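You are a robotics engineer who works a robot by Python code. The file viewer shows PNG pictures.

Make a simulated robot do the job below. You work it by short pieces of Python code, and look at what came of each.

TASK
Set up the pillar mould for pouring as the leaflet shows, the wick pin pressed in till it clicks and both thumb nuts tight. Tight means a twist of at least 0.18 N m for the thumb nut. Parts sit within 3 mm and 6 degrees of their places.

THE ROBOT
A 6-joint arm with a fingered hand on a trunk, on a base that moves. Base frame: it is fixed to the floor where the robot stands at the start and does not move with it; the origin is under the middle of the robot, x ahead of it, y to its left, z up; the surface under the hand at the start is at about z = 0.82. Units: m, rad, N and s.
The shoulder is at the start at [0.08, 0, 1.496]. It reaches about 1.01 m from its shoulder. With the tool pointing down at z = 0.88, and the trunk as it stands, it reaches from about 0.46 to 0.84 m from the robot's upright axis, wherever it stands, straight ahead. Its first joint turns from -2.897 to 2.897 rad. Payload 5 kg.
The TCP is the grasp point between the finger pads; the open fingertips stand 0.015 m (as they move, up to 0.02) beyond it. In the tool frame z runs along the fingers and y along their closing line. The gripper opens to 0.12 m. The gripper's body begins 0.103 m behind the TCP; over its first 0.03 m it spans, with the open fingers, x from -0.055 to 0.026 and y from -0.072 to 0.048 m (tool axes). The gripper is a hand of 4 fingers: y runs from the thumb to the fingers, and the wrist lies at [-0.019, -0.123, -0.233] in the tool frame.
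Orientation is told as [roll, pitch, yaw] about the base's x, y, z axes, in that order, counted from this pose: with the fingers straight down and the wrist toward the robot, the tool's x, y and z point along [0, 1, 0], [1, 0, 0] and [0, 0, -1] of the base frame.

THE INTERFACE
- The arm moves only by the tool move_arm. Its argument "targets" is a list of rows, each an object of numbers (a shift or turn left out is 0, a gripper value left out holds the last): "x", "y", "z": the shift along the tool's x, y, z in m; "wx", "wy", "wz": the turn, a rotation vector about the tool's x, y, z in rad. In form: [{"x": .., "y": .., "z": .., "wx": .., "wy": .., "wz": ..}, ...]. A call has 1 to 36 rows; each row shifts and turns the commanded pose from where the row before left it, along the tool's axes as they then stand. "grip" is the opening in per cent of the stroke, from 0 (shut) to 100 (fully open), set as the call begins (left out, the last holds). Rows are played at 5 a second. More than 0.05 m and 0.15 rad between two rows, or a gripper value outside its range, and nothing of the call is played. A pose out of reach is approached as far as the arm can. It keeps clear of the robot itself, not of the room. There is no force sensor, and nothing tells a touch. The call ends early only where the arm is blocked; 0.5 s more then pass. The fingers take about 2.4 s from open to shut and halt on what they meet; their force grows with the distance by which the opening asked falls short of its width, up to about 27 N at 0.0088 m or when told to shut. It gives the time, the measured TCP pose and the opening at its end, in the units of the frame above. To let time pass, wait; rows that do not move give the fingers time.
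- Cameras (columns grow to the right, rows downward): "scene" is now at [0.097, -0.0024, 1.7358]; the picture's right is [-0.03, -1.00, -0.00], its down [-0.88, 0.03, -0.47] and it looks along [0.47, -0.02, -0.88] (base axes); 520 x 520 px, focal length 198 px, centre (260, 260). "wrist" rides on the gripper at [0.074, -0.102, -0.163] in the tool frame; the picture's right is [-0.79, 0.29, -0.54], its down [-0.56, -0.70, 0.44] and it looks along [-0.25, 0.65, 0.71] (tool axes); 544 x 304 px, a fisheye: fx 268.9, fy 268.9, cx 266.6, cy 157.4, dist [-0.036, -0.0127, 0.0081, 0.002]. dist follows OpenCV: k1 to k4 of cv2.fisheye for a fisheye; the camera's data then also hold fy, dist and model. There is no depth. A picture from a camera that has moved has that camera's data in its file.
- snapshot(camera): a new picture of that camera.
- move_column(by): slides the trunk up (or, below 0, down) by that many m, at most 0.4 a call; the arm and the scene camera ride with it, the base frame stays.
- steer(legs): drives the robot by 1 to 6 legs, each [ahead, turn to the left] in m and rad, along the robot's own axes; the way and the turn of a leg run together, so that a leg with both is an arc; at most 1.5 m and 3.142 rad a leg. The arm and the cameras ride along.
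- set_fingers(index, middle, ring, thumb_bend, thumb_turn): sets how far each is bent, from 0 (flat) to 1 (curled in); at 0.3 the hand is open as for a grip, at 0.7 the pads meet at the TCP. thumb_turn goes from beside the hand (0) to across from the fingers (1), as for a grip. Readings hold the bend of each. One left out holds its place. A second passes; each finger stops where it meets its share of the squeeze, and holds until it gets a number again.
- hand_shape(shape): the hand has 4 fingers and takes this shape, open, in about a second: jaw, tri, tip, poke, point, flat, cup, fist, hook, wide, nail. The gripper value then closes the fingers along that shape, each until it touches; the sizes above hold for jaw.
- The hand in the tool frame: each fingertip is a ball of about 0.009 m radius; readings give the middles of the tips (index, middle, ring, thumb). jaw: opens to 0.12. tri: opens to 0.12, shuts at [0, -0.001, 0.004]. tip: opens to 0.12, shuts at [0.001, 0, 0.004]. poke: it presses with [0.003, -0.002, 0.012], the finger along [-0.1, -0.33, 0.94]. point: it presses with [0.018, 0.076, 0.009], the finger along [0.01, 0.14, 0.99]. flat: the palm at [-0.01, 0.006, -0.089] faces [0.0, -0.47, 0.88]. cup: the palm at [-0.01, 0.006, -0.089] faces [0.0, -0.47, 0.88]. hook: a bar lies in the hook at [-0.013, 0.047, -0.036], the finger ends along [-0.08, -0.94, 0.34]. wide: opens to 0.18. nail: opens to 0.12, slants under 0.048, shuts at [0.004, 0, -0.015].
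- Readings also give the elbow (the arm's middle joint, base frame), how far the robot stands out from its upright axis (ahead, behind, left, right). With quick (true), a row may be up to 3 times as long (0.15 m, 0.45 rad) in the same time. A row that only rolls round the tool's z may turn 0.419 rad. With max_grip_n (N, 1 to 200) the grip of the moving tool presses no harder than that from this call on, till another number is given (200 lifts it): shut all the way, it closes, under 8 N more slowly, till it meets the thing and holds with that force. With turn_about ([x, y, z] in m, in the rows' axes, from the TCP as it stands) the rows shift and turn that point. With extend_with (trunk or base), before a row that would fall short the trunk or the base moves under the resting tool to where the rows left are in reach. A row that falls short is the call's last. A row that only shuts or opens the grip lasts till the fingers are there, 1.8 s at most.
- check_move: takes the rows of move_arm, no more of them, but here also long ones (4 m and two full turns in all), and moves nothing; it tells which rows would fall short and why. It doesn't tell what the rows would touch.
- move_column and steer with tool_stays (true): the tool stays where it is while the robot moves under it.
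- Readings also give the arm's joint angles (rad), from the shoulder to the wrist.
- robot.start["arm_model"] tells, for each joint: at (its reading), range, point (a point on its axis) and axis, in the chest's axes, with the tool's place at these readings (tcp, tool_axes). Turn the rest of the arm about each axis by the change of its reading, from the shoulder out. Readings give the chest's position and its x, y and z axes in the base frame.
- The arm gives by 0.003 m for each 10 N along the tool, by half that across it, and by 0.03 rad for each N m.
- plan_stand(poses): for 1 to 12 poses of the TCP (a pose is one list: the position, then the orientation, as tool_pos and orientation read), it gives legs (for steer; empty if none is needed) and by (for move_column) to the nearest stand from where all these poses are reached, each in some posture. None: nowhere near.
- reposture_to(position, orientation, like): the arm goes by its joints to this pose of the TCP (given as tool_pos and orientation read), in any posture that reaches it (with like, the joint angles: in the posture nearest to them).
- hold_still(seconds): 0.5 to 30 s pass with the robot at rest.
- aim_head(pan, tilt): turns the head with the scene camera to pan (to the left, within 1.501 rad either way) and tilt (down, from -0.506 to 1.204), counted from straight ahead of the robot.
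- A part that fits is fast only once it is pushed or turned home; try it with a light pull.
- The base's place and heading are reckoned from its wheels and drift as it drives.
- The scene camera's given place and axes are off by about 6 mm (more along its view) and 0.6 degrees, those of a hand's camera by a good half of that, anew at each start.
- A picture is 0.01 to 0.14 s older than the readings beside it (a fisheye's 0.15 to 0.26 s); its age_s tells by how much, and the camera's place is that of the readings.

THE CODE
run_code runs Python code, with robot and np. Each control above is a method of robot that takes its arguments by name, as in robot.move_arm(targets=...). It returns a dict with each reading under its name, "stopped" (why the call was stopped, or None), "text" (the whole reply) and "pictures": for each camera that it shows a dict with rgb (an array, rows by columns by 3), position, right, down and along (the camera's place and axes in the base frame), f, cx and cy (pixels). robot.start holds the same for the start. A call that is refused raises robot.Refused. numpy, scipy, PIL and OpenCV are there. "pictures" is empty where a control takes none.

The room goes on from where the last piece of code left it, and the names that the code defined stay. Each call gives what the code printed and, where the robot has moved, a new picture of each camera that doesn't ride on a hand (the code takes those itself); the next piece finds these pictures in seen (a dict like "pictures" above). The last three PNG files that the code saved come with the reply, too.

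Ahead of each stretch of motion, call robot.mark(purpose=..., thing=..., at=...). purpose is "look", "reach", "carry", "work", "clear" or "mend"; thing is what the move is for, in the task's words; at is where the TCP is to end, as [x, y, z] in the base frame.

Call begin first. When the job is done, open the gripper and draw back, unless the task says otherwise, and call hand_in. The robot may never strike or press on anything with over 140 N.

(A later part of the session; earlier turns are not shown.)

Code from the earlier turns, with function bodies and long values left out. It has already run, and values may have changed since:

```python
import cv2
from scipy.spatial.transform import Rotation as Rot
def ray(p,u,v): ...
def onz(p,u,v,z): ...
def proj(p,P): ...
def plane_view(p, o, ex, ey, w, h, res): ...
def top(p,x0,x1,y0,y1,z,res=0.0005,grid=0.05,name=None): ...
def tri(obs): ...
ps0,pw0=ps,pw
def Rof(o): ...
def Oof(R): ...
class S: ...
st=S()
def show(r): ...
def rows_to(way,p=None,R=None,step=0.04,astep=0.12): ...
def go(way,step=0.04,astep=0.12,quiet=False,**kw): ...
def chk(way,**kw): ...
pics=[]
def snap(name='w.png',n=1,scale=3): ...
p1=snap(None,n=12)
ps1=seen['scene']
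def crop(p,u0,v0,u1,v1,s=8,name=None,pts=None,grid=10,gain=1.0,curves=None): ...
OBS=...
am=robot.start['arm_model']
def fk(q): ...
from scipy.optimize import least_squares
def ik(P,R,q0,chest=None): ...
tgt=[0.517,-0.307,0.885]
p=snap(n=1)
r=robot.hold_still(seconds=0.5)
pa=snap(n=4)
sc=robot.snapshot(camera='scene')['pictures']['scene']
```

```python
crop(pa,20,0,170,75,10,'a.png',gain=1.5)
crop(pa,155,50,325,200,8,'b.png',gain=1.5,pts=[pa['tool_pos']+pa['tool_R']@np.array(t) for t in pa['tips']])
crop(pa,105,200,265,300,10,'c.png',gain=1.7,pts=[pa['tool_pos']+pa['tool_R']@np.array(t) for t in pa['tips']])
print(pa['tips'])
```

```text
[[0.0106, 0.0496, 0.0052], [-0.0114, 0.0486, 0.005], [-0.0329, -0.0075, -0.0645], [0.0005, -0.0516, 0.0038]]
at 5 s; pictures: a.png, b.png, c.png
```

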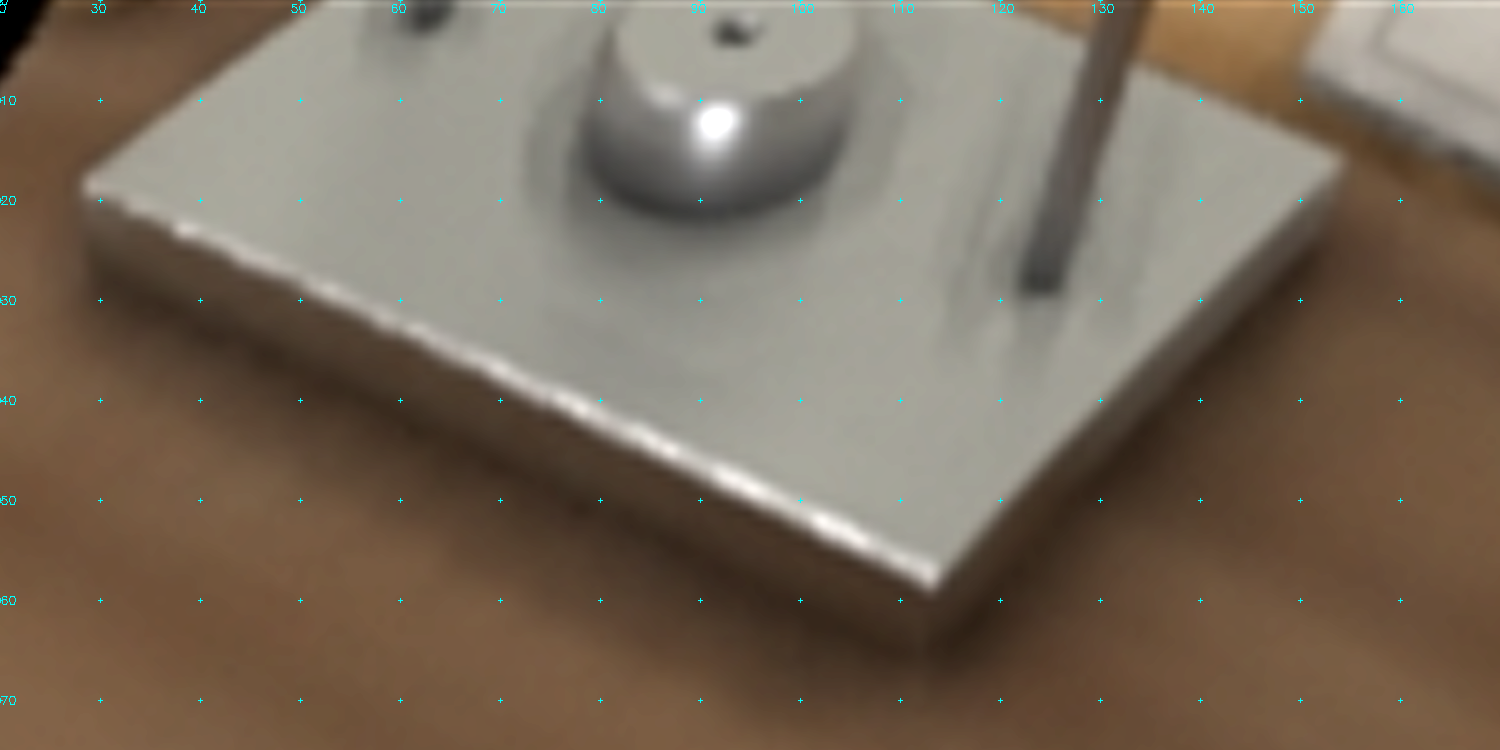

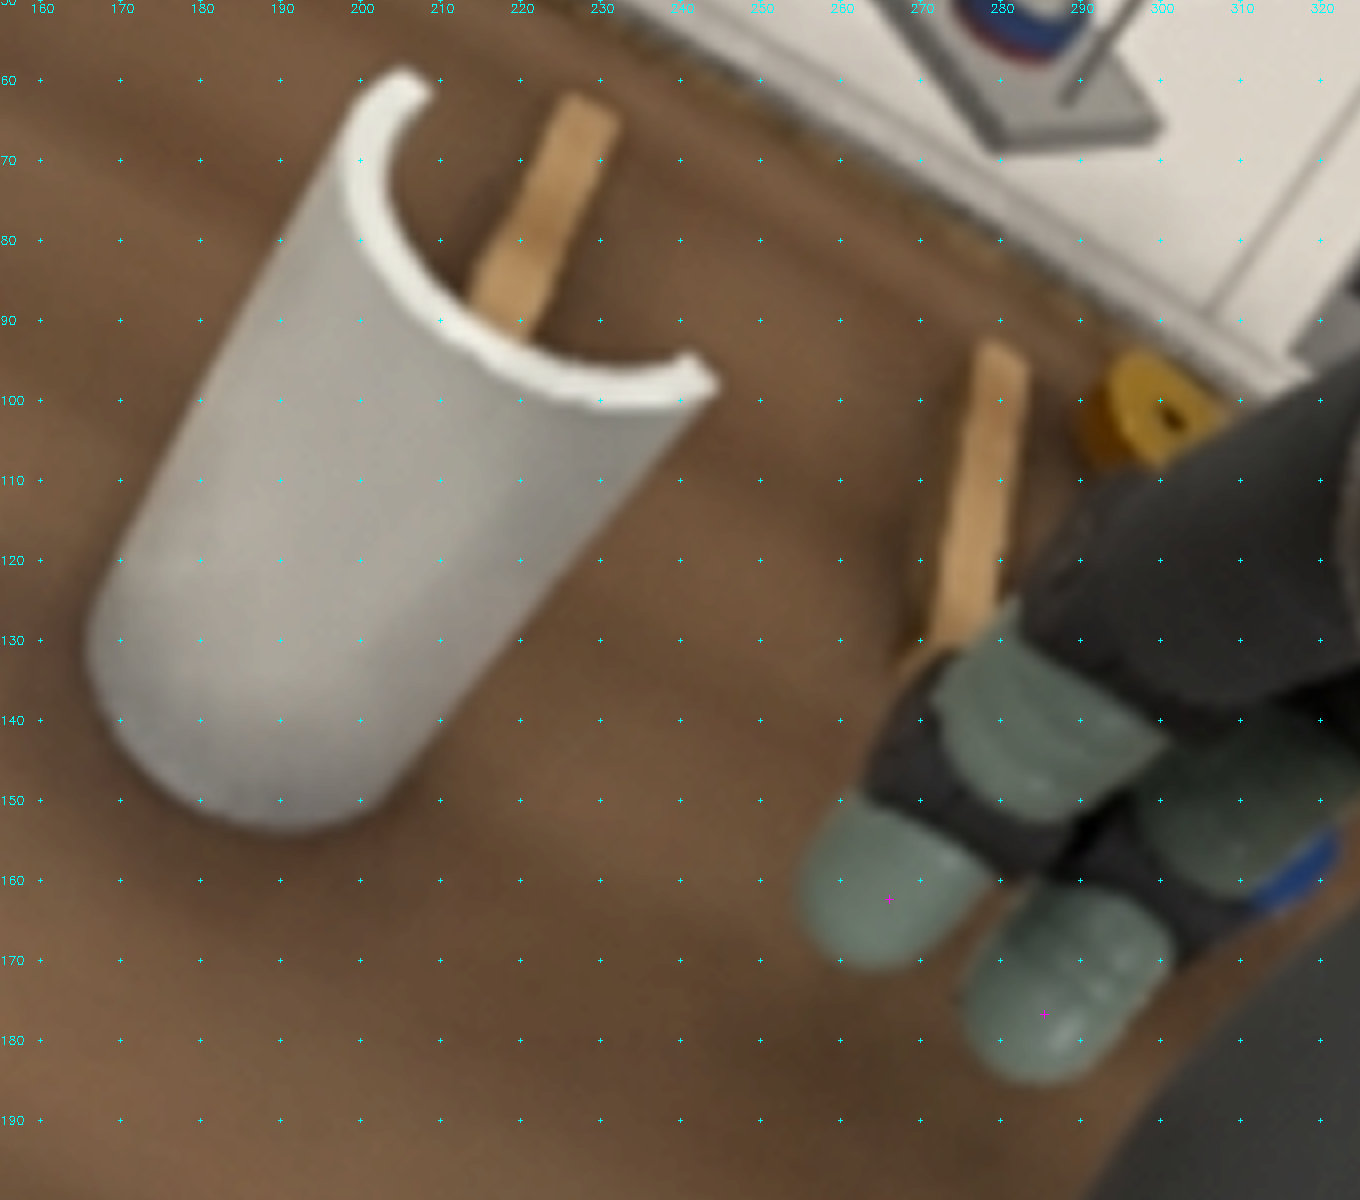

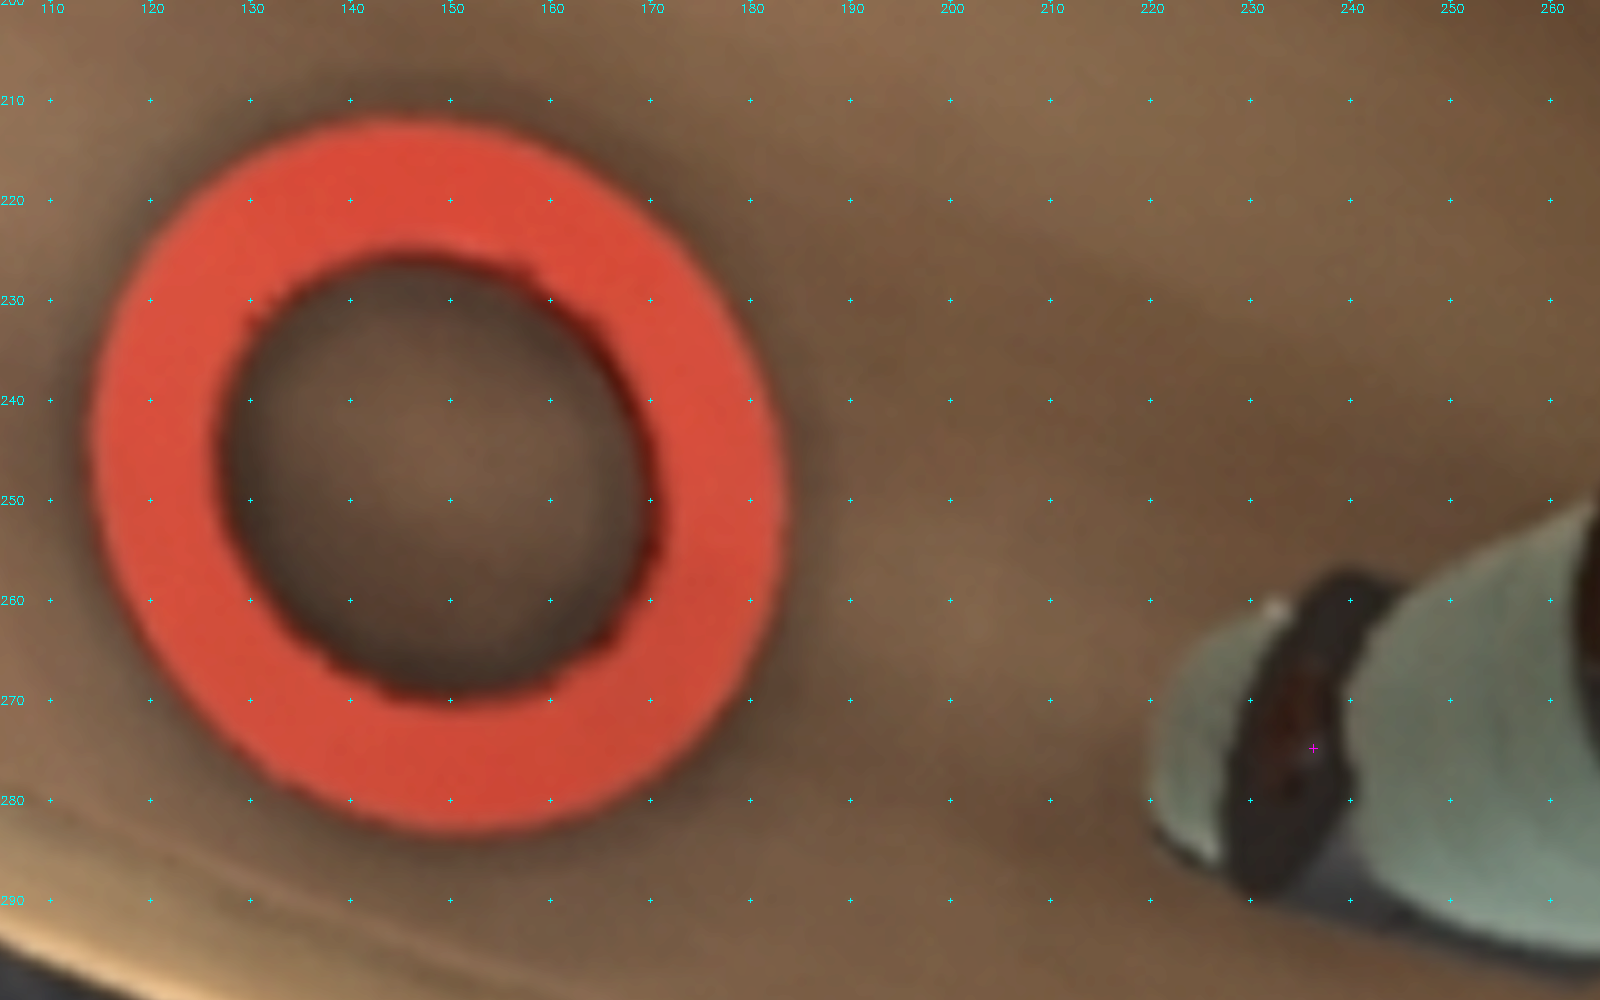

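```python
OBS['hole'][6]=(93.5,3.2);OBS['cBR'][6]=(154.6,15.8);OBS['cFR'][6]=(113.3,59.2);OBS['pRb'][6]=(123.9,28.3);OBS['pLb'][6]=(62.9,1.5)
OBS['cFL']={0:(33.6,255.3),6:(27.8,18.6)}
OBS['leafL'][6]=(150.0,7.0)
OBS['h1L']={2:(79.6,145.3),6:(207.2,59.9)}
OBS['h1R']={2:(98.7,170.2),6:(243.0,95.8)}
OBS['nutR']={2:(190.7,148.3),6:(301.5,102.0)}
TIPS=[(6,0,(264.3,161.7)),(6,1,(284.8,175.7))]
CAL=np.zeros(6)
def cam(i,c=None,dp=None):
    p=pics[i] if isinstance(i,(int,np.integer)) else i
    c=CAL if c is None else c
    M=np.stack([p['right'],p['down'],p['along']],1); U,_,Vt=np.linalg.svd(M); M=U@Vt
    q=dict(p); q['position']=p['position']+M@c[:3]; M=M@Rot.from_rotvec(c[3:]).as_matrix()
    if dp is not None:
        q['position']=q['position']+dp[:3]; M=Rot.from_rotvec(dp[3:]).as_matrix()@M
    q['right'],q['down'],q['along']=M.T
    return q
PT={}
def ba(verbose=True):
    global CAL,PT,DP
    names=[k for k in OBS if len(OBS[k])>1]; ids=sorted({i for k in names for i in OBS[k]})
    X0=np.array([tri([(cam(i),*uv) for i,uv in OBS[k].items()])[0] for k in names])
    def f(x):
        c=x[:6]; dp=x[6:6+6*len(ids)].reshape(-1,6); X=x[6+6*len(ids):].reshape(-1,3)
        C={i:cam(i,c,dp[j]) for j,i in enumerate(ids)}
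        res=[c[:3]/0.003,c[3:]/0.006,(dp[:,:3]/0.0003).ravel(),(dp[:,3:]/0.0007).ravel()]
        for k,P in zip(names,X):
            for i,uv in OBS[k].items(): res.append((proj(C[i],P)-uv)/0.4)
        for i,j,uv in TIPS:
            p=pics[i]; res.append((proj(cam(i,c),p['tool_pos']+p['tool_R']@np.array(p['tips'][j]))-uv)/1.0)
        return np.concatenate(res)
    s=least_squares(f,np.r_[CAL,np.zeros(6*len(ids)),X0.ravel()],loss='soft_l1',f_scale=2,x_scale=1e-3)
    CAL=s.x[:6]; X=s.x[6+6*len(ids):].reshape(-1,3); dp=s.x[6:6+6*len(ids)].reshape(-1,6); DP={i:dp[j] for j,i in enumerate(ids)}
    sd=np.sqrt(np.diag(np.linalg.inv(s.jac.T@s.jac)))
    print('CAL',np.round(CAL*1e3,2),'sd',np.round(sd[:6]*1e3,2),'cost',round(s.cost,1))
    for n,(k,P) in enumerate(zip(names,X)):
        PT[k]=P
        if verbose: print(k,np.round(P,4),np.round(sd[6+6*len(ids)+3*n:][:3]*1e3,1),{i:np.round(proj(cam(i,CAL,DP[i]),P)-uv,1).tolist() for i,uv in OBS[k].items()})
ba()
c6=cam(6)
# bottom of base front corner -> table height
def zat(c,uv,xy):
    d=ray(c,*uv); t=((np.array(xy)-c['position'][:2])@d[:2])/(d[:2]@d[:2]); return c['position'][2]+t*d[2]
print('mat z',zat(c6,(112.3,66.0),PT['cFR'][:2]))
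def fitcirc(c,uvs,z):
    P=np.array([onz(c,u,v,z) for u,v in uvs])[:,:2]
    s=least_squares(lambda x:np.linalg.norm(P-x[:2],axis=1)-x[2],np.r_[P.mean(0),0.02]); return np.round(s.x,4),np.round(np.abs(s.fun).max()*1e3,2)
def redring(c,seed):
    im=c['rgb'].astype(float); m=(im[...,0]-1.5*im[...,1]>35).astype(np.uint8)
    sc=cv2.resize(im[...,0]-1.5*im[...,1],None,fx=4,fy=4,interpolation=cv2.INTER_CUBIC)
    cs,_=cv2.findContours((sc>30).astype(np.uint8),cv2.RETR_LIST,cv2.CHAIN_APPROX_NONE)
    cs=sorted(cs,key=len)[::-1]
    return [(k[::5,0]+0.5)/4-0.5 for k in cs[:2]]
o,i_=redring(c6,None)
for z in (0.835,0.84,0.845): print(z,fitcirc(c6,o,z),fitcirc(c6,i_,z))
o2,i2=redring(cam(2),None)
for z in (0.835,0.84,0.845): print(z,fitcirc(cam(2),o2,z),fitcirc(cam(2),i2,z))
```

```text
CAL [-0.48 -1.04  0.35 -8.04  6.59 -7.91] sd [1.06 0.95 2.94 3.16 3.67 2.58] cost 8.4
hole [ 0.62   -0.036   0.8638] [2.3 1.4 2.5] {0: [0.0, 0.1], 2: [0.1, -0.2], 6: [-0.1, 0.1]}
cBL [0.656  0.043  0.8458] [2.5 1.7 3.1] {0: [0.1, -0.1], 2: [-0.2, 0.0]}
cBR [ 0.6834 -0.0941  0.8471] [2.3 1.4 2.5] {0: [-0.4, 0.1], 2: [0.0, -0.2], 6: [0.3, 0.2]}
cFR [ 0.5849 -0.1142  0.8474] [2.2 1.4 2.4] {0: [-0.0, -0.1], 2: [-0.2, 0.1], 6: [0.1, -0.0]}
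pLb [0.6098 0.015  0.848 ] [2.3 1.5 2.6] {0: [-0.2, 0.1], 2: [0.2, -0.2], 6: [0.0, 0.1]}
pRb [ 0.631  -0.0862  0.8477] [2.3 1.4 2.4] {0: [-0.2, 0.1], 2: [0.2, -0.0], 6: [0.0, -0.0]}
pRt [ 0.6312 -0.0855  0.9595] [2.1 1.3 2.5] {0: [0.1, -0.1], 2: [-0.2, 0.0]}
leafL [ 0.7248 -0.0581  0.8249] [2.4 1.5 2.6] {0: [0.1, 0.1], 2: [0.1, -0.2], 6: [-0.1, 0.0]}
cFL [0.558  0.0229 0.8463] [2.3 1.5 2.6] {0: [0.1, -0.0], 6: [-0.1, -0.0]}
h1L [ 0.5792 -0.2052  0.919 ] [2.2 1.2 2.4] {2: [0.3, 0.3], 6: [-0.1, -0.2]}
h1R [ 0.5699 -0.2443  0.9189] [2.2 1.2 2.4] {2: [0.3, 0.5], 6: [-0.1, -0.3]}
nutR [ 0.7176 -0.3223  0.8498] [2.5 1.4 2.7] {2: [-0.0, -0.1], 6: [0.0, 0.1]}
mat z 0.8369658978812712
0.835 (array([ 0.4601, -0.2494,  0.0286]), np.float64(0.37)) (array([ 0.4593, -0.2493,  0.0182]), np.float64(0.34))
0.84 (array([ 0.459, -0.249,  0.028]), np.float64(0.36)) (array([ 0.4583, -0.2489,  0.0178]), np.float64(0.33))
0.845 (array([ 0.458 , -0.2486,  0.0273]), np.float64(0.35)) (array([ 0.4572, -0.2485,  0.0173]), np.float64(0.32))
0.835 (array([ 0.5148, -0.3112,  0.028 ]), np.float64(0.49)) (array([ 0.5145, -0.3113,  0.0182]), np.float64(0.4))
0.84 (array([ 0.5142, -0.3113,  0.0276]), np.float64(0.49)) (array([ 0.5139, -0.3114,  0.0179]), np.float64(0.39))
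0.845 (array([ 0.5136, -0.3114,  0.0273]), np.float64(0.48)) (array([ 0.5133, -0.3114,  0.0177]), np.float64(0.39))
at 5 s; pictures: none, as the robot has not moved
```

```python
def circ(c,r,z=None,a0=0,a1=2*np.pi,n=90):
    a=np.linspace(a0,a1,n); z=c[2] if z is None else z
    return np.stack([c[0]+r*np.cos(a),c[1]+r*np.sin(a),np.full(n,z)],1)
from scipy.ndimage import map_coordinates
def edge_refine(c,curve,chan=None,sign=0,w=2.5):
    # curve: 3D pts; returns subpixel edge points along normals
    im=c['rgb'].astype(float); g=im.mean(2) if chan is None else im@np.array(chan,float)
    q=proj(c,curve); t=np.gradient(q,axis=0); t/=np.linalg.norm(t,axis=1)[:,None]; n=np.stack([t[:,1],-t[:,0]],1)
    s=np.arange(-w,w+.01,0.1); out=[];stg=[]
    for a,b in zip(q,n):
        P=a+s[:,None]*b; v=map_coordinates(g,[P[:,1]+0,P[:,0]+0],order=3,mode='nearest'); d=np.gradient(v)/0.1
        d=np.abs(d) if sign==0 else d*sign
        k=np.argmax(d); out.append(P[k]); stg.append(d[k] if 0<k<len(s)-1 else 0)
    return np.array(out),np.array(stg)
def fitcirc3(obs,x0):
    def f(x):
        res=[]
        for c,uv in obs:
            P=np.array([onz(c,u,v,x[2]) for u,v in uv]); res.append(np.linalg.norm(P[:,:2]-x[:2],axis=1)-x[3])
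        return np.concatenate(res)*1e3
    s=least_squares(f,x0,loss='soft_l1',f_scale=0.3,x_scale=1e-3); return s.x,np.std(s.fun)
C2,C6=cam(2,CAL,DP[2]),cam(6,CAL,DP[6])
bot2=[(78.5,189),(80,193),(83,196.5),(87,198.7),(91,199.4),(95,198.8),(99,196.8)]
bot6=[(165.5,132),(166.3,136),(169.5,141.5),(175,147.5),(181,151.7),(190,154.2),(196,153.5),(201,151.3)]
print('bottom',fitcirc3([(C2,bot2),(C6,bot6)],[0.575,-0.225,0.835,0.022]))
top2=[(77.5,145.5),(74,150),(71.8,157),(73,166),(77,171.5),(83,175.2),(89,176.3),(95,175.2),(99,172.8)]
top6=[(203.5,59.2),(199.5,63.5),(197.7,70),(199,79),(203.5,86.5),(210,92.7),(220,98.5),(230,101),(238,100.7),(243,99.3)]
print('top',fitcirc3([(C2,top2),(C6,top6)],[0.575,-0.225,0.919,0.022]))
# plane sweep on mat
from scipy.ndimage import gaussian_filter
def hp(im): g=im.astype(float).mean(2); g=np.log(g+5); return gaussian_filter(g,2)-gaussian_filter(g,14)
C0=cam(0,CAL,DP[0])
for (ca,cb,reg) in [(C2,C6,(0.43,0.55,-0.20,-0.12)),(C2,C6,(0.58,0.70,-0.18,-0.13)),(C0,C6,(0.63,0.70,-0.18,-0.125))]:
    out=[]
    for z in np.arange(0.818,0.846,0.002):
        a=hp(top(ca,*reg,z,res=0.001,grid=0));b=hp(top(cb,*reg,z,res=0.001,grid=0)); out.append('%.3f:%.2f'%(z,np.corrcoef(a.ravel(),b.ravel())[0,1]))
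    print(' '.join(out))
```

```text
bottom (array([ 0.57506259, -0.22560341,  0.83416632,  0.0227151 ]), np.float64(0.4158905149604359))
top (array([ 0.57414493, -0.22467639,  0.91848595,  0.02217437]), np.float64(0.20772856959187178))
0.818:0.27 0.820:0.26 0.822:0.25 0.824:0.24 0.826:0.23 0.828:0.22 0.830:0.21 0.832:0.20 0.834:0.19 0.836:0.18 0.838:0.17 0.840:0.15 0.842:0.14 0.844:0.12 0.846:0.10
0.818:0.04 0.820:0.06 0.822:0.09 0.824:0.12 0.826:0.14 0.828:0.16 0.830:0.18 0.832:0.20 0.834:0.23 0.836:0.25 0.838:0.26 0.840:0.26 0.842:0.24 0.844:0.19 0.846:0.12
0.818:-0.19 0.820:-0.01 0.822:0.18 0.824:0.35 0.826:0.51 0.828:0.67 0.830:0.83 0.832:0.93 0.834:0.92 0.836:0.78 0.838:0.57 0.840:0.32 0.842:0.01 0.844:-0.29 0.846:-0.45
at 5 s; pictures: none, as the robot has not moved
```

```python
def snapc(name='w.png',n=3,wait=True):
    if wait: st.r=robot.hold_still(seconds=0.5)
    p=snap(name,n); return cam(p)
way=[([0.468,-0.275,0.880],Rof([0,0,0.25])),([0.459,-0.249,0.865],Rof([0,0,0.75]))]
chk(way+[([0.459,-0.249,0.846],None)])
robot.mark(purpose='reach',thing='red gasket',at=[0.459,-0.249,0.847])
r=go(way,grip=57,step=0.03)
c=snapc()
print(st.r['fingertips'],st.r['width'],st.r['tool_pos'])
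```

```text
every row is in reach
fingertips at the last pose, as now bent (base frame): [[0.488, -0.207, 0.842], [0.503, -0.224, 0.842], [0.476, -0.279, 0.912], [0.422, -0.284, 0.843]]
t 7.2 pos [0.4588, -0.2487, 0.865] ori [-0.006, 0.003, 0.751] w 0.0667 stop None 
  q [0.853, 0.195, 0.0, 1.475, 0.648, -1.667, -1.539] bend [0.48, 0.47, 0.95, 0.48, 1.0] chest [-0.001, 0.0, 1.495]
  err mm [-0.2  0.3 -0. ] ang [-0.006 -0.002  0.001]
pic 7
[[0.0114, 0.043, 0.0047], [-0.0111, 0.0428, 0.0054], [-0.0329, -0.0075, -0.0645], [0.0006, -0.044, 0.0031]] 0.0667 [0.4588, -0.2487, 0.8651]
at 8 s; pictures: scene, w.png
```

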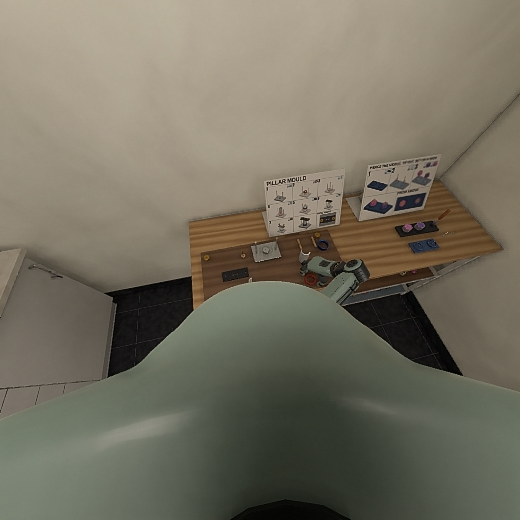

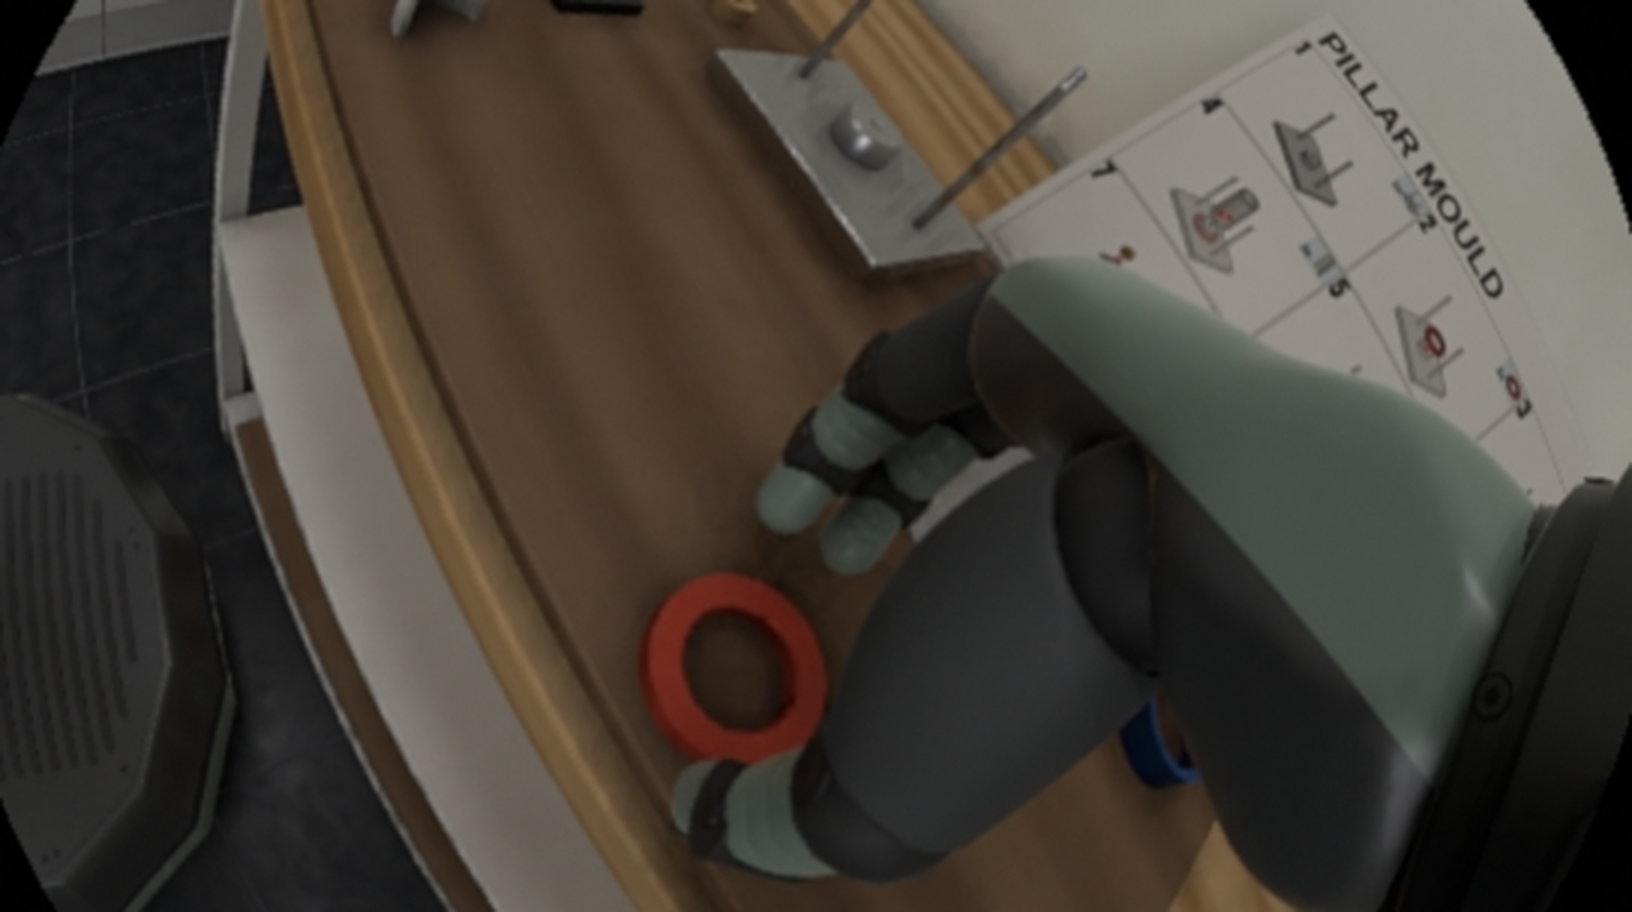

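```python
crop(c,225,0,375,100,10,'a.png',gain=1.5,pts=list(PT.values()))
crop(c,200,140,320,295,9,'b.png',gain=1.7,pts=[c['tool_pos']+c['tool_R']@np.array(t) for t in c['tips']],curves=[circ([0.459,-0.249,0.8405],0.0277),circ([0.459,-0.249,0.8335],0.0277),circ([0.459,-0.249,0.8405],0.0177)])
crop(c,115,0,265,40,10,'c.png',gain=1.7)
```

```text
at 8 s; pictures: a.png, b.png, c.png
```

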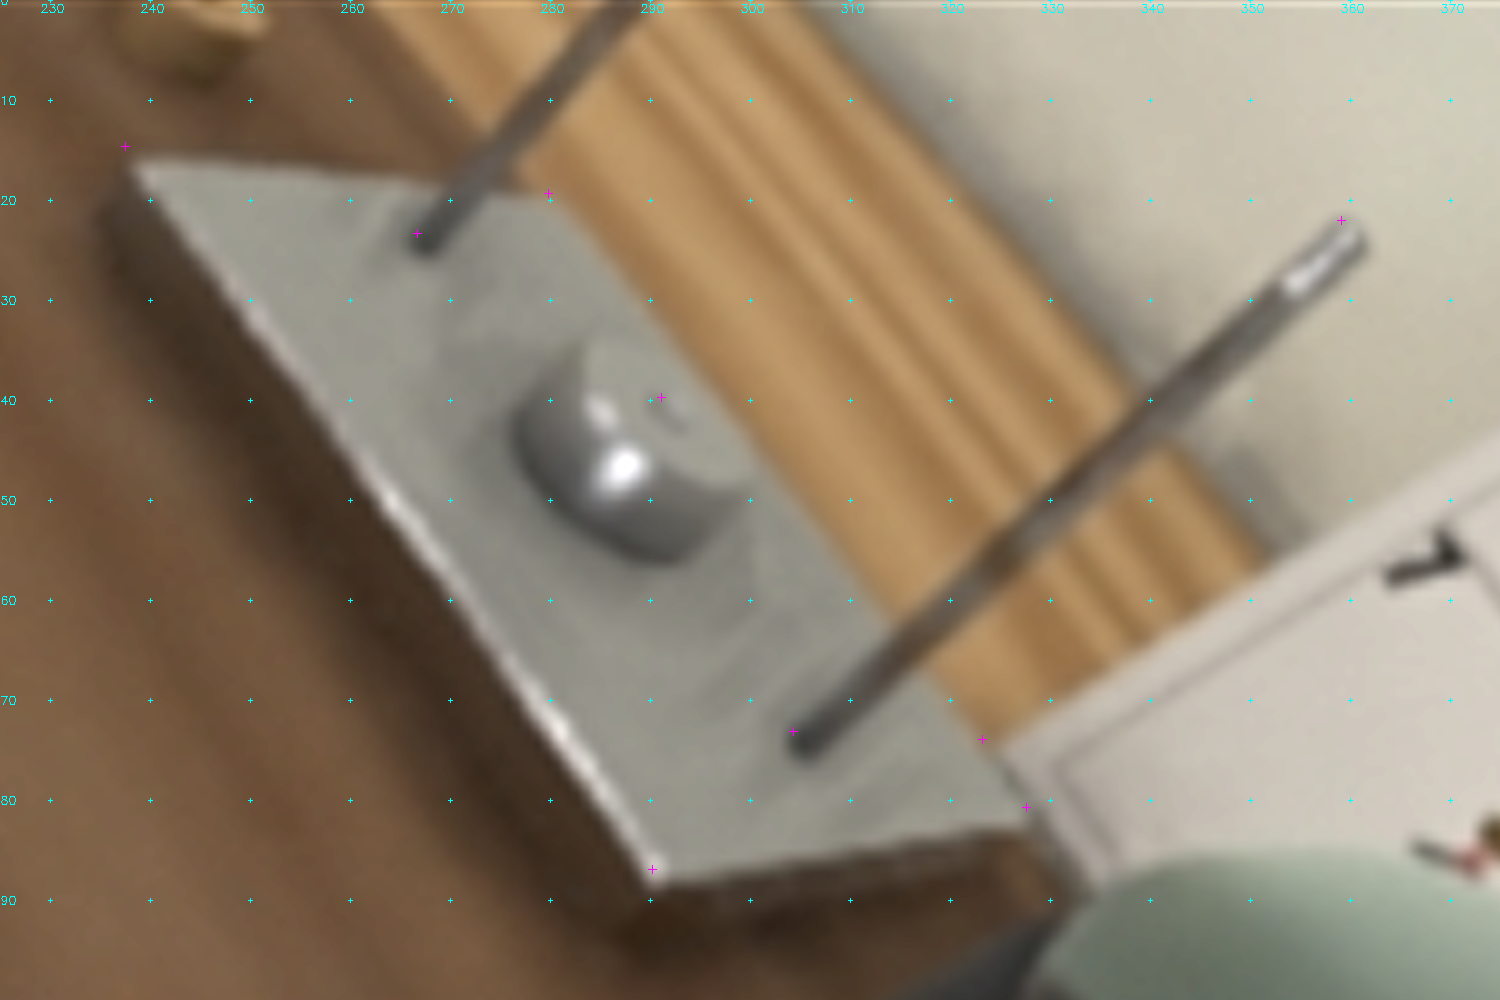

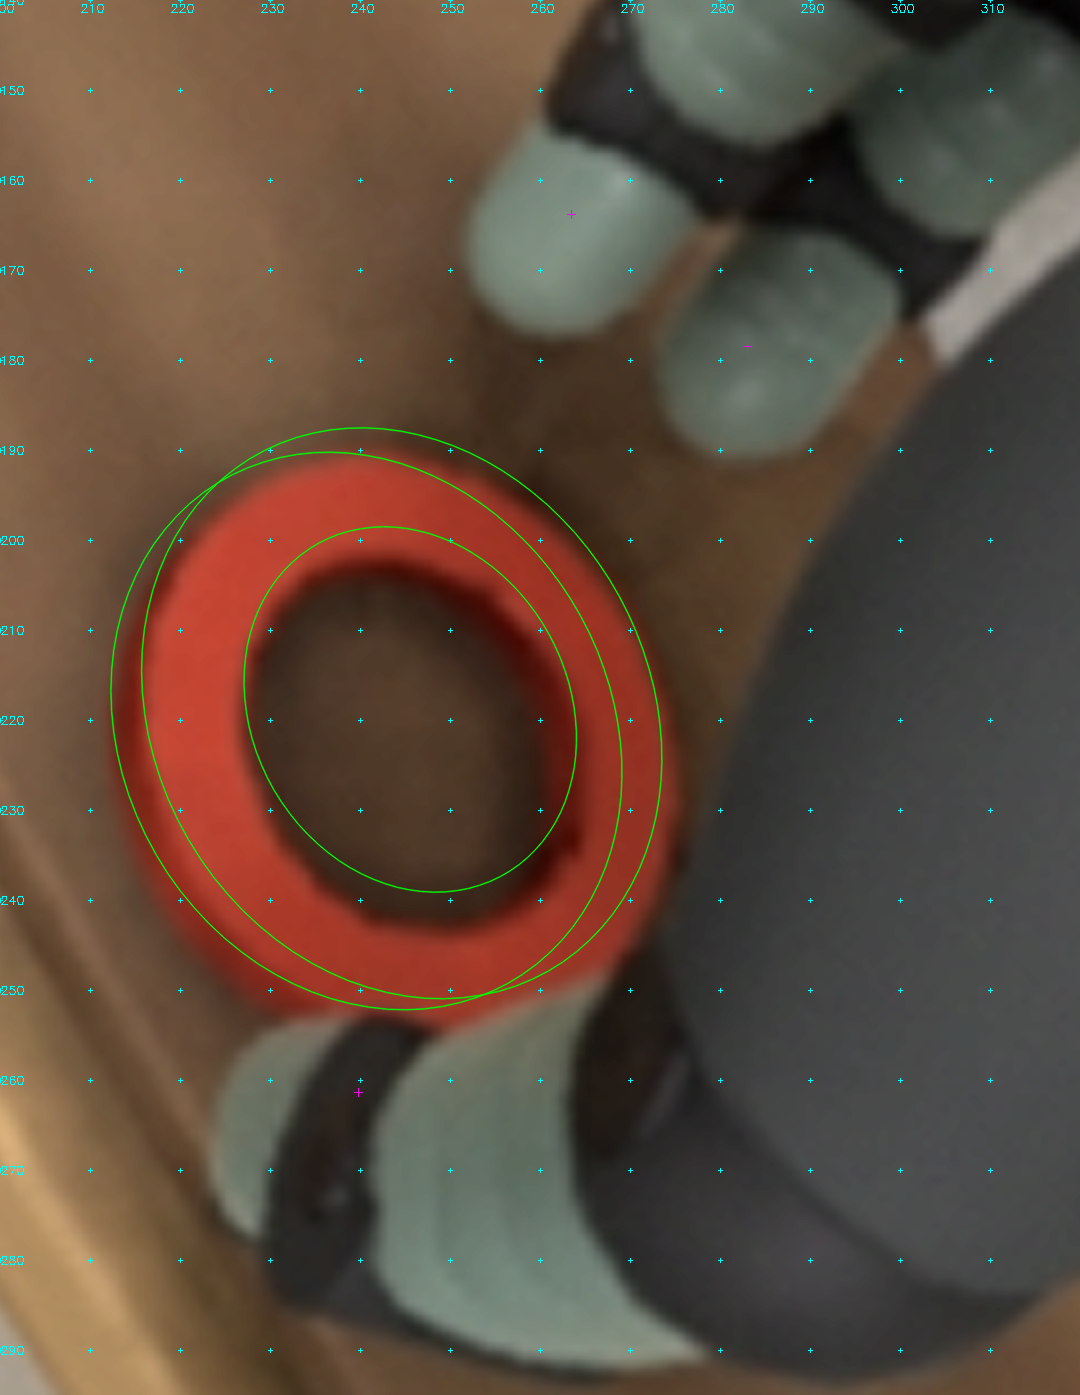

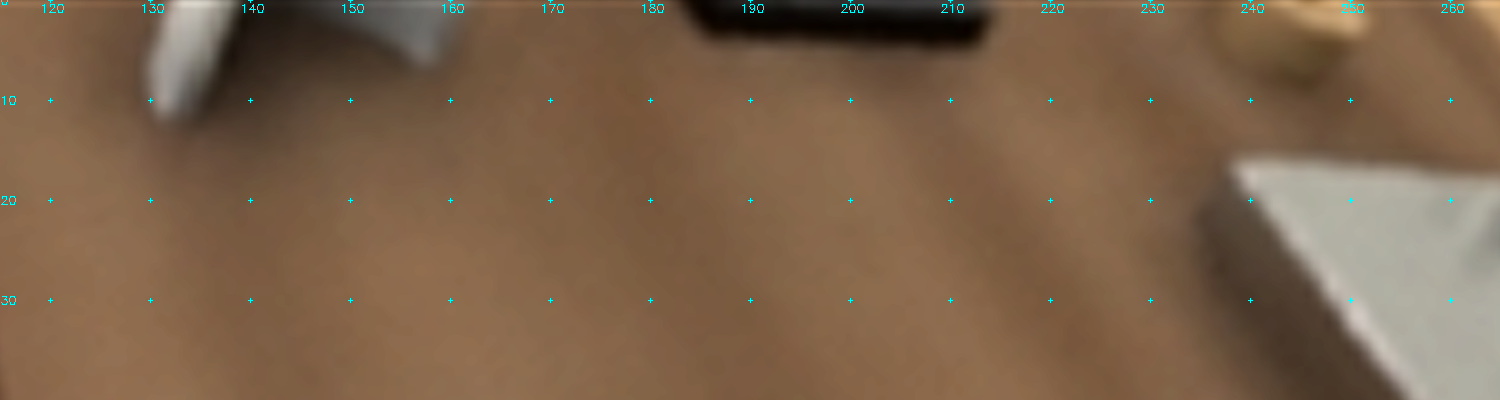

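```python
for i in (0,2,5,6,7):
    p=pics[i];M=np.stack([p['right'],p['down'],p['along']],1)
    print(i,np.round(p['tool_R'].T@(p['position']-p['tool_pos']),4),np.round(Rot.from_matrix(p['tool_R'].T@M).as_rotvec(),4))
print(st.r['text'])
print([proj(pics[7],c['tool_pos']+c['tool_R']@np.array(t)) for t in c['tips']])
print([proj(c,c['tool_pos']+c['tool_R']@np.array(t)) for t in c['tips']])
```

```text
0 [ 0.0732 -0.1006 -0.1633] [-0.6084  0.8388  2.454 ]
2 [ 0.0719 -0.1024 -0.1641] [-0.606   0.8392  2.4553]
5 [ 0.072  -0.1002 -0.164 ] [-0.6081  0.8382  2.4546]
6 [ 0.0718 -0.1    -0.1643] [-0.6079  0.8382  2.4548]
7 [ 0.0717 -0.1025 -0.1632] [-0.6088  0.8395  2.4526]
t: 7.7
tool_pos: [0.4588, -0.2487, 0.8651]
orientation: [-0.003, 0.002, 0.747]
width: 0.0667
shape: tri
bend: [0.48, 0.47, 0.95, 0.48, 1.0]
fingertips: [[0.0114, 0.043, 0.0047], [-0.0111, 0.0428, 0.0054], [-0.0329, -0.0075, -0.0645], [0.0006, -0.044, 0.0031]]
joint angles: [0.853, 0.195, 0.0, 1.475, 0.648, -1.667, -1.538]
elbow: [0.1563, -0.0881, 1.1029]
trunk travel left (down, up): [-0.775, 0.065]
robot x, y, heading: [0.0027, -0.0026, -0.002]
stands out: [0.535, 0.296, 0.338, 0.412]
chest position: [-0.0011, 0.0002, 1.495]
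chest axes: [[1.0, 0.0, -0.0001], [0.0, 1.0, 0.0002], [0.0001, -0.0002, 1.0]]
head pan, tilt: [-0.033, 1.084]
[array([264.67379142, 164.70622223]), array([284.36288445, 179.29938525]), array([356.26003498, 214.38820123]), array([241.55600522, 262.13206559])]
[array([263.4029054 , 163.74679435]), array([282.98276935, 178.47445495]), array([354.83172257, 214.66735233]), array([239.76089402, 261.36591686])]
at 8 s; pictures: none, as the robot has not moved
```

```python
for p in (ps0,ps1,sc,seen['scene'] if 'scene' in seen else sc,robot.snapshot(camera='scene')['pictures']['scene']): print(p['position'],p['right'],p['along'])
cmd={0:(np.array([0.694,-0.1695,1.1053]),Rof([0,0,0])),2:(np.array([0.57,-0.39,1.05]),Rof([0,0,0])),6:(np.array([0.517,-0.307,0.885]),Rof([0,0,0])),7:(np.array([0.459,-0.249,0.865]),Rof([0,0,0.75]))}
qs={0:am['at'],2:[0.841, 0.504, 0.0, 1.55, 0.466, -1.587, -0.721],6:[0.805, 0.176, 0.0, 1.555, 0.469, -1.283, -0.836],7:[0.853, 0.195, 0.0, 1.475, 0.648, -1.667, -1.538]}
for i in cmd:
    p=pics[i];M=np.stack([p['right'],p['down'],p['along']],1);P,R=cmd[i]
    f,Rf,_=fk(qs[i]); f=f+[0,0,1.495]
    print(i,'cam in cmd',np.round(R.T@(p['position']-P),4),np.round(Rot.from_matrix(R.T@M).as_rotvec(),4),'cam in fk',np.round(Rf.T@(p['position']-f),4),np.round(Rot.from_matrix(Rf.T@M).as_rotvec(),4),'tool-fk',np.round((p['tool_pos']-f)*1e3,1),'cmd-fk',np.round((P-f)*1e3,1))
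```

```text
[ 0.097  -0.0024  1.7358] [-3.340e-02 -9.994e-01 -1.000e-04] [ 0.4677 -0.0156 -0.8838]
[ 9.7500e-02 -1.5000e-03  1.7358e+00] [-3.330e-02 -9.994e-01  5.000e-04] [ 0.4674 -0.016  -0.8839]
[ 0.0969 -0.0024  1.7358] [-3.340e-02 -9.994e-01 -1.000e-04] [ 0.4677 -0.0155 -0.8838]
[ 0.097  -0.0025  1.7358] [-3.340e-02 -9.994e-01 -1.000e-04] [ 0.4677 -0.0155 -0.8838]
[ 0.097  -0.0025  1.7358] [-3.340e-02 -9.994e-01 -1.000e-04] [ 0.4677 -0.0155 -0.8838]
0 cam in cmd [ 0.0731 -0.1006 -0.1631] [-0.6093  0.8398  2.4523] cam in fk [ 0.073  -0.1006 -0.1631] [-0.6088  0.8398  2.4523] tool-fk [ 0.2 -0.2 -0. ] cmd-fk [ 0.  0. -0.]
2 cam in cmd [ 0.0726 -0.1027 -0.1626] [-0.607   0.8402  2.4536] cam in fk [ 0.0725 -0.1018 -0.1645] [-0.608   0.8394  2.4539] tool-fk [0.7 0.3 0.6] cmd-fk [ 0.8 -0.3  1.9]
6 cam in cmd [ 0.0731 -0.1025 -0.1635] [-0.6089  0.8392  2.4531] cam in fk [ 0.0717 -0.1009 -0.1643] [-0.6094  0.8399  2.4527] tool-fk [-0.6 -0.2  0.3] cmd-fk [ 1.7 -1.4  0.9]
7 cam in cmd [ 0.0728 -0.1019 -0.1633] [-0.6133  0.8354  2.4544] cam in fk [ 0.0715 -0.1024 -0.1631] [-0.6102  0.8376  2.4552] tool-fk [ 0.1 -0.5 -0.2] cmd-fk [ 0.3 -0.8 -0.3]
at 8 s; pictures: none, as the robot has not moved
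```

```python
OBS['hole'][7]=(292.0,41.2);OBS['cBR'][7]=(328.2,82.4);OBS['cFR'][7]=(290.6,88.5);OBS['pRb'][7]=(305.3,74.6);OBS['pLb'][7]=(267.3,24.6)
OBS['cFL'][7]=(237.8,15.9);OBS['cBL'][7]=(280.5,20.0);OBS['pRt'][7]=(360.2,23.0)
g6=fitcirc(cam(6),i_,0.84)[0]; print(g6)
inner7=[(226.3,219),(228,210),(233,204),(241,201.8),(250,204),(257,209.5),(262.5,218),(264.8,228),(263,236.5),(257,242),(248,243.8),(239,241.3),(232,235),(227.8,227)]
g7=fitcirc(cam(7),inner7,0.84); print(g7)
OBS['gask']={6:tuple(proj(cam(6),[g6[0],g6[1],0.84])),7:tuple(proj(cam(7),[g7[0][0],g7[0][1],0.84]))}
TC=np.array([0.0729,-0.1018,-0.1632]); RC=Rot.from_rotvec([-0.6085,0.8392,2.4535]).as_matrix()
def toolpose(p):
    M=np.stack([p['right'],p['down'],p['along']],1); U,_,Vt=np.linalg.svd(M); M=U@Vt
    R=M@RC.T; return p['position']-R@TC,R
for p in pics: 
    if 'tool_pos_r' not in p: p['tool_pos_r']=p['tool_pos'];p['tool_R_r']=p['tool_R']
    p['tool_pos'],p['tool_R']=toolpose(p)
_snap=snap
def snap(name='w.png',n=1,scale=3):
    p=_snap(name,n,scale); p['tool_pos_r']=p['tool_pos'];p['tool_R_r']=p['tool_R']; p['tool_pos'],p['tool_R']=toolpose(p); return p
TIPS=[(6,0,(264.3,161.7)),(6,1,(284.8,175.7)),(7,0,(261.5,167.8)),(7,1,(282.8,181.3))]
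ba()
print({i:np.round(d*1e3,2).tolist() for i,d in DP.items()})
for i,j,uv in TIPS:
    p=pics[i]; print(i,j,proj(cam(i),p['tool_pos']+p['tool_R']@np.array(p['tips'][j]))-uv)
for i in (6,7):
    p=pics[i]; print(proj(cam(i),p['tool_pos']+p['tool_R']@np.array(p['tips'][3])),p['tool_pos'])
```

```text
[ 0.4583 -0.2489  0.0178]
(array([ 0.4577, -0.2523,  0.0183]), np.float64(0.97))
CAL [ 1.46 -2.01  3.78 -7.1   6.47 -7.3 ] sd [0.72 0.79 1.35 2.78 2.44 2.25] cost 12.5
hole [ 0.6238 -0.0376  0.863 ] [1.3 0.9 1.3] {0: [0.1, 0.1], 2: [0.1, -0.2], 6: [-0.0, 0.1], 7: [-0.1, -0.1]}
cBL [0.6596 0.0414 0.8456] [1.5 1.1 1.5] {0: [0.1, -0.0], 2: [-0.2, -0.1], 7: [0.0, 0.1]}
cBR [ 0.6874 -0.0956  0.846 ] [1.4 0.9 1.4] {0: [-0.3, 0.0], 2: [0.1, -0.1], 6: [0.2, 0.3], 7: [0.1, -0.2]}
cFR [ 0.5887 -0.1156  0.8462] [1.2 0.8 1.3] {0: [-0.1, -0.2], 2: [-0.2, 0.2], 6: [-0.1, -0.0], 7: [0.3, 0.2]}
pLb [0.6136 0.0135 0.8471] [1.4 1.  1.3] {0: [-0.2, 0.1], 2: [0.2, -0.2], 6: [0.0, 0.1], 7: [-0.0, -0.1]}
pRb [ 0.6348 -0.0878  0.847 ] [1.3 0.9 1.3] {0: [-0.1, 0.1], 2: [0.2, -0.1], 6: [0.0, -0.1], 7: [-0.2, 0.0]}
pRt [ 0.6347 -0.0871  0.9591] [1.1 0.7 1.3] {0: [0.0, -0.0], 2: [-0.3, -0.1], 7: [0.1, 0.2]}
leafL [ 0.7286 -0.0596  0.8242] [1.5 1.1 1.6] {0: [0.1, 0.1], 2: [0.1, -0.1], 6: [-0.2, 0.0]}
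cFL [0.5617 0.0215 0.8453] [1.3 1.1 1.3] {0: [0.1, -0.0], 6: [-0.1, 0.0], 7: [0.1, -0.0]}
h1L [ 0.5829 -0.2069  0.9182] [1.3 0.7 1.5] {2: [0.3, 0.4], 6: [-0.1, -0.3]}
h1R [ 0.5735 -0.246   0.9181] [1.2 0.6 1.5] {2: [0.3, 0.5], 6: [-0.1, -0.3]}
nutR [ 0.7213 -0.3239  0.849 ] [1.8 0.9 2. ] {2: [-0.0, -0.1], 6: [0.0, 0.1]}
gask [ 0.4624 -0.2507  0.8376] [1.  0.6 1.8] {6: [0.2, 0.0], 7: [-0.2, -0.2]}
{0: [-0.11, 0.05, -0.03, 0.11, 0.26, 0.01], 2: [-0.01, -0.29, 0.01, -0.24, -0.16, -0.22], 6: [0.08, 0.17, 0.05, -0.12, 0.01, 0.28], 7: [0.03, 0.05, -0.02, 0.09, 0.01, -0.1]}
6 0 [0.50636677 0.06755077]
6 1 [-0.58280985  0.73827666]
7 0 [ 0.58603211 -1.22214465]
7 1 [-0.7796887   0.11728655]
[233.85364672 275.9747869 ] [ 0.51632853 -0.30684741  0.88533899]
[237.90326443 266.22917865] [ 0.45919439 -0.250047    0.86517946]
at 8 s; pictures: none, as the robot has not moved
```

```python
r=go([([0.4622,-0.2500,0.855],None),([0.4622,-0.2500,0.8462],None,0.005)],step=0.02)
print(r['fingertips'])
r=robot.move_arm(targets=[{}],grip=0,max_grip_n=8); st.r=r; show(r); print(r['fingertips'])
c=snapc(wait=False)
print(c['tool_pos'])
```

```text
t 8.5 pos [0.4633, -0.2492, 0.8465] ori [-0.001, 0.002, 0.747] w 0.0667 stop None 
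  q [0.848, 0.204, 0.0, 1.407, 0.644, -1.616, -1.567] bend [0.47, 0.47, 0.95, 0.48, 1.0] chest [-0.0014, 0.0004, 1.495]
  err mm [1.1 0.8 0.3] ang [-0.002  0.001 -0.003]
[[0.0114, 0.043, 0.0047], [-0.0111, 0.0428, 0.0054], [-0.0329, -0.0075, -0.0645], [0.0006, -0.044, 0.0031]]
t 9.8 pos [0.4637, -0.2491, 0.8467] ori [0.0, -0.003, 0.748] w 0.0505 stop None 
  q [0.85, 0.204, 0.0, 1.407, 0.648, -1.616, -1.567] bend [0.54, 0.54, 0.95, 0.51, 1.0] chest [-0.0013, 0.0005, 1.495]
[[0.0128, 0.0325, 0.005], [-0.011, 0.0327, 0.0045], [-0.0329, -0.0075, -0.0645], [-0.0005, -0.0372, 0.0034]]
pic 8
[ 0.46263639 -0.24978678  0.84734089]
at 10 s; pictures: scene, w.png
```

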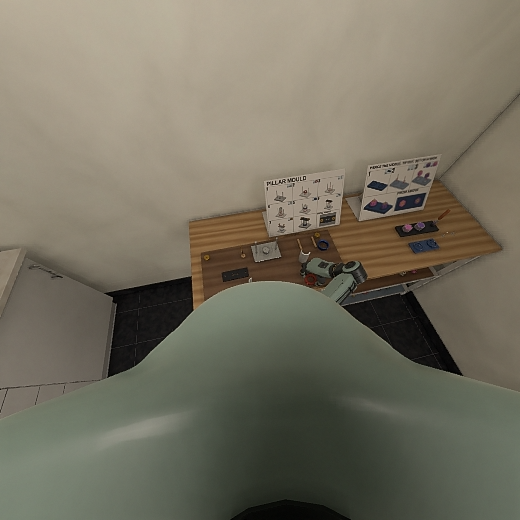

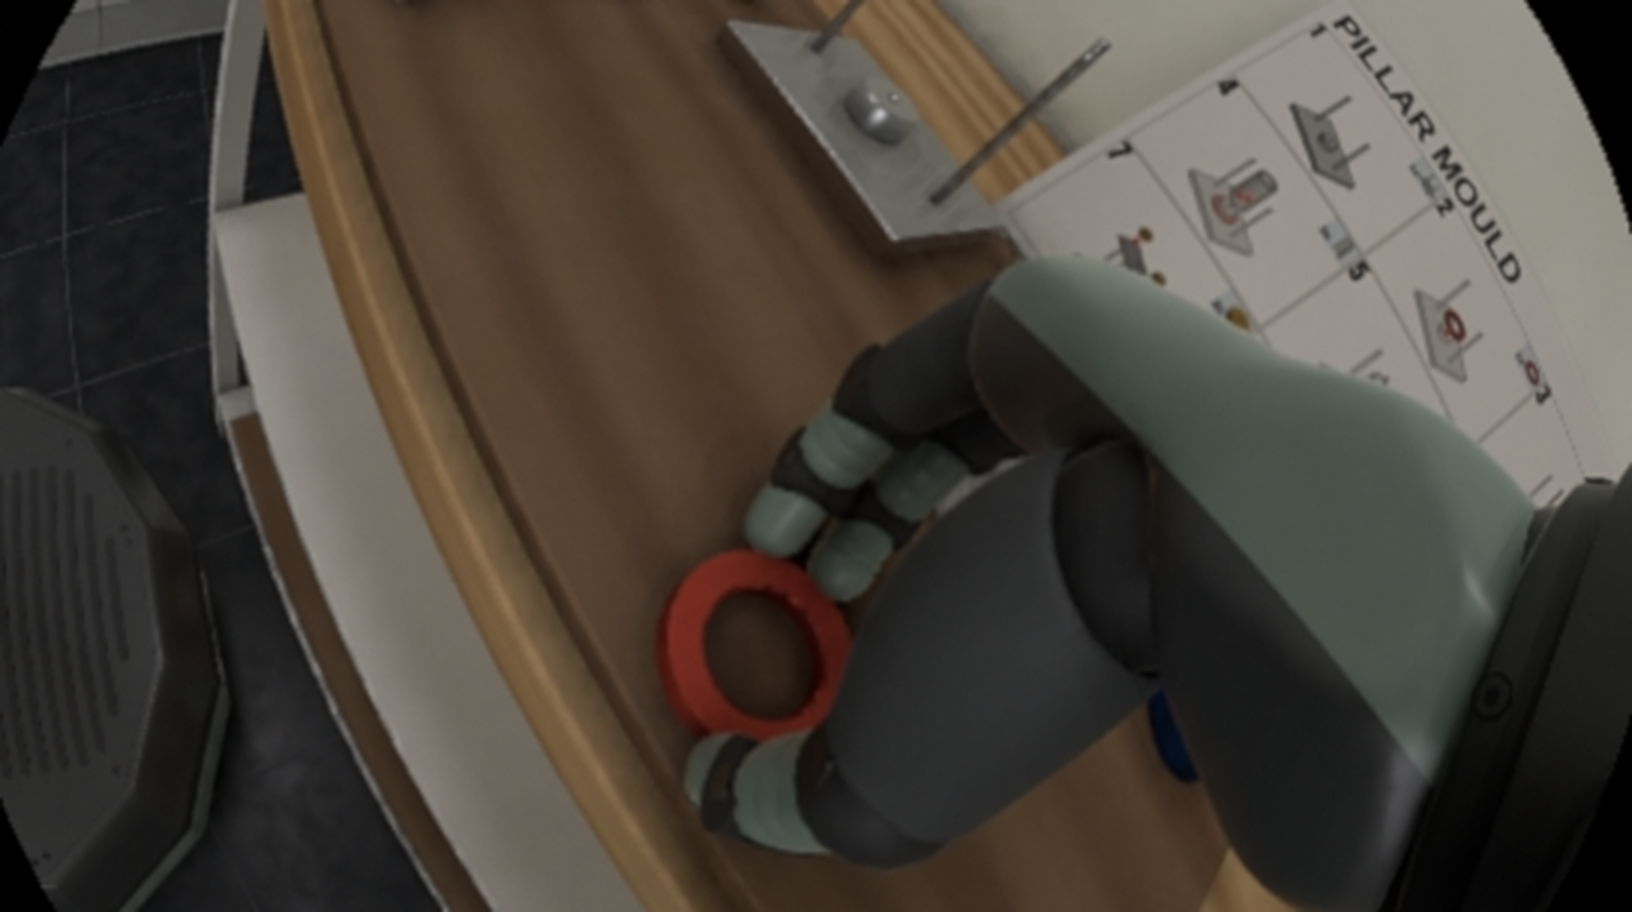

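```python
robot.mark(purpose='carry',thing='red gasket',at=[0.624,-0.0376,0.862])
r=go([([0.4622,-0.2500,0.862],None,0.008),([0.464,-0.245,0.90],None,0.02)])
print(r['fingertips'])
c=snapc(wait=False)
```

```text
t 11.1 pos [0.4639, -0.2454, 0.9017] ori [-0.004, 0.001, 0.746] w 0.0269 stop None 
  q [0.84, 0.201, 0.0, 1.573, 0.653, -1.738, -1.464] bend [0.62, 0.61, 0.95, 0.6, 1.0] chest [-0.0012, 0.0002, 1.495]
  err mm [-0.1 -0.4  1.7] ang [-0.004 -0.002 -0.004]
[[0.0109, 0.0207, 0.0041], [-0.0116, 0.0225, 0.0053], [-0.0329, -0.0085, -0.0659], [0.0002, -0.0233, 0.0032]]
pic 9
at 11 s; pictures: scene, w.png
```

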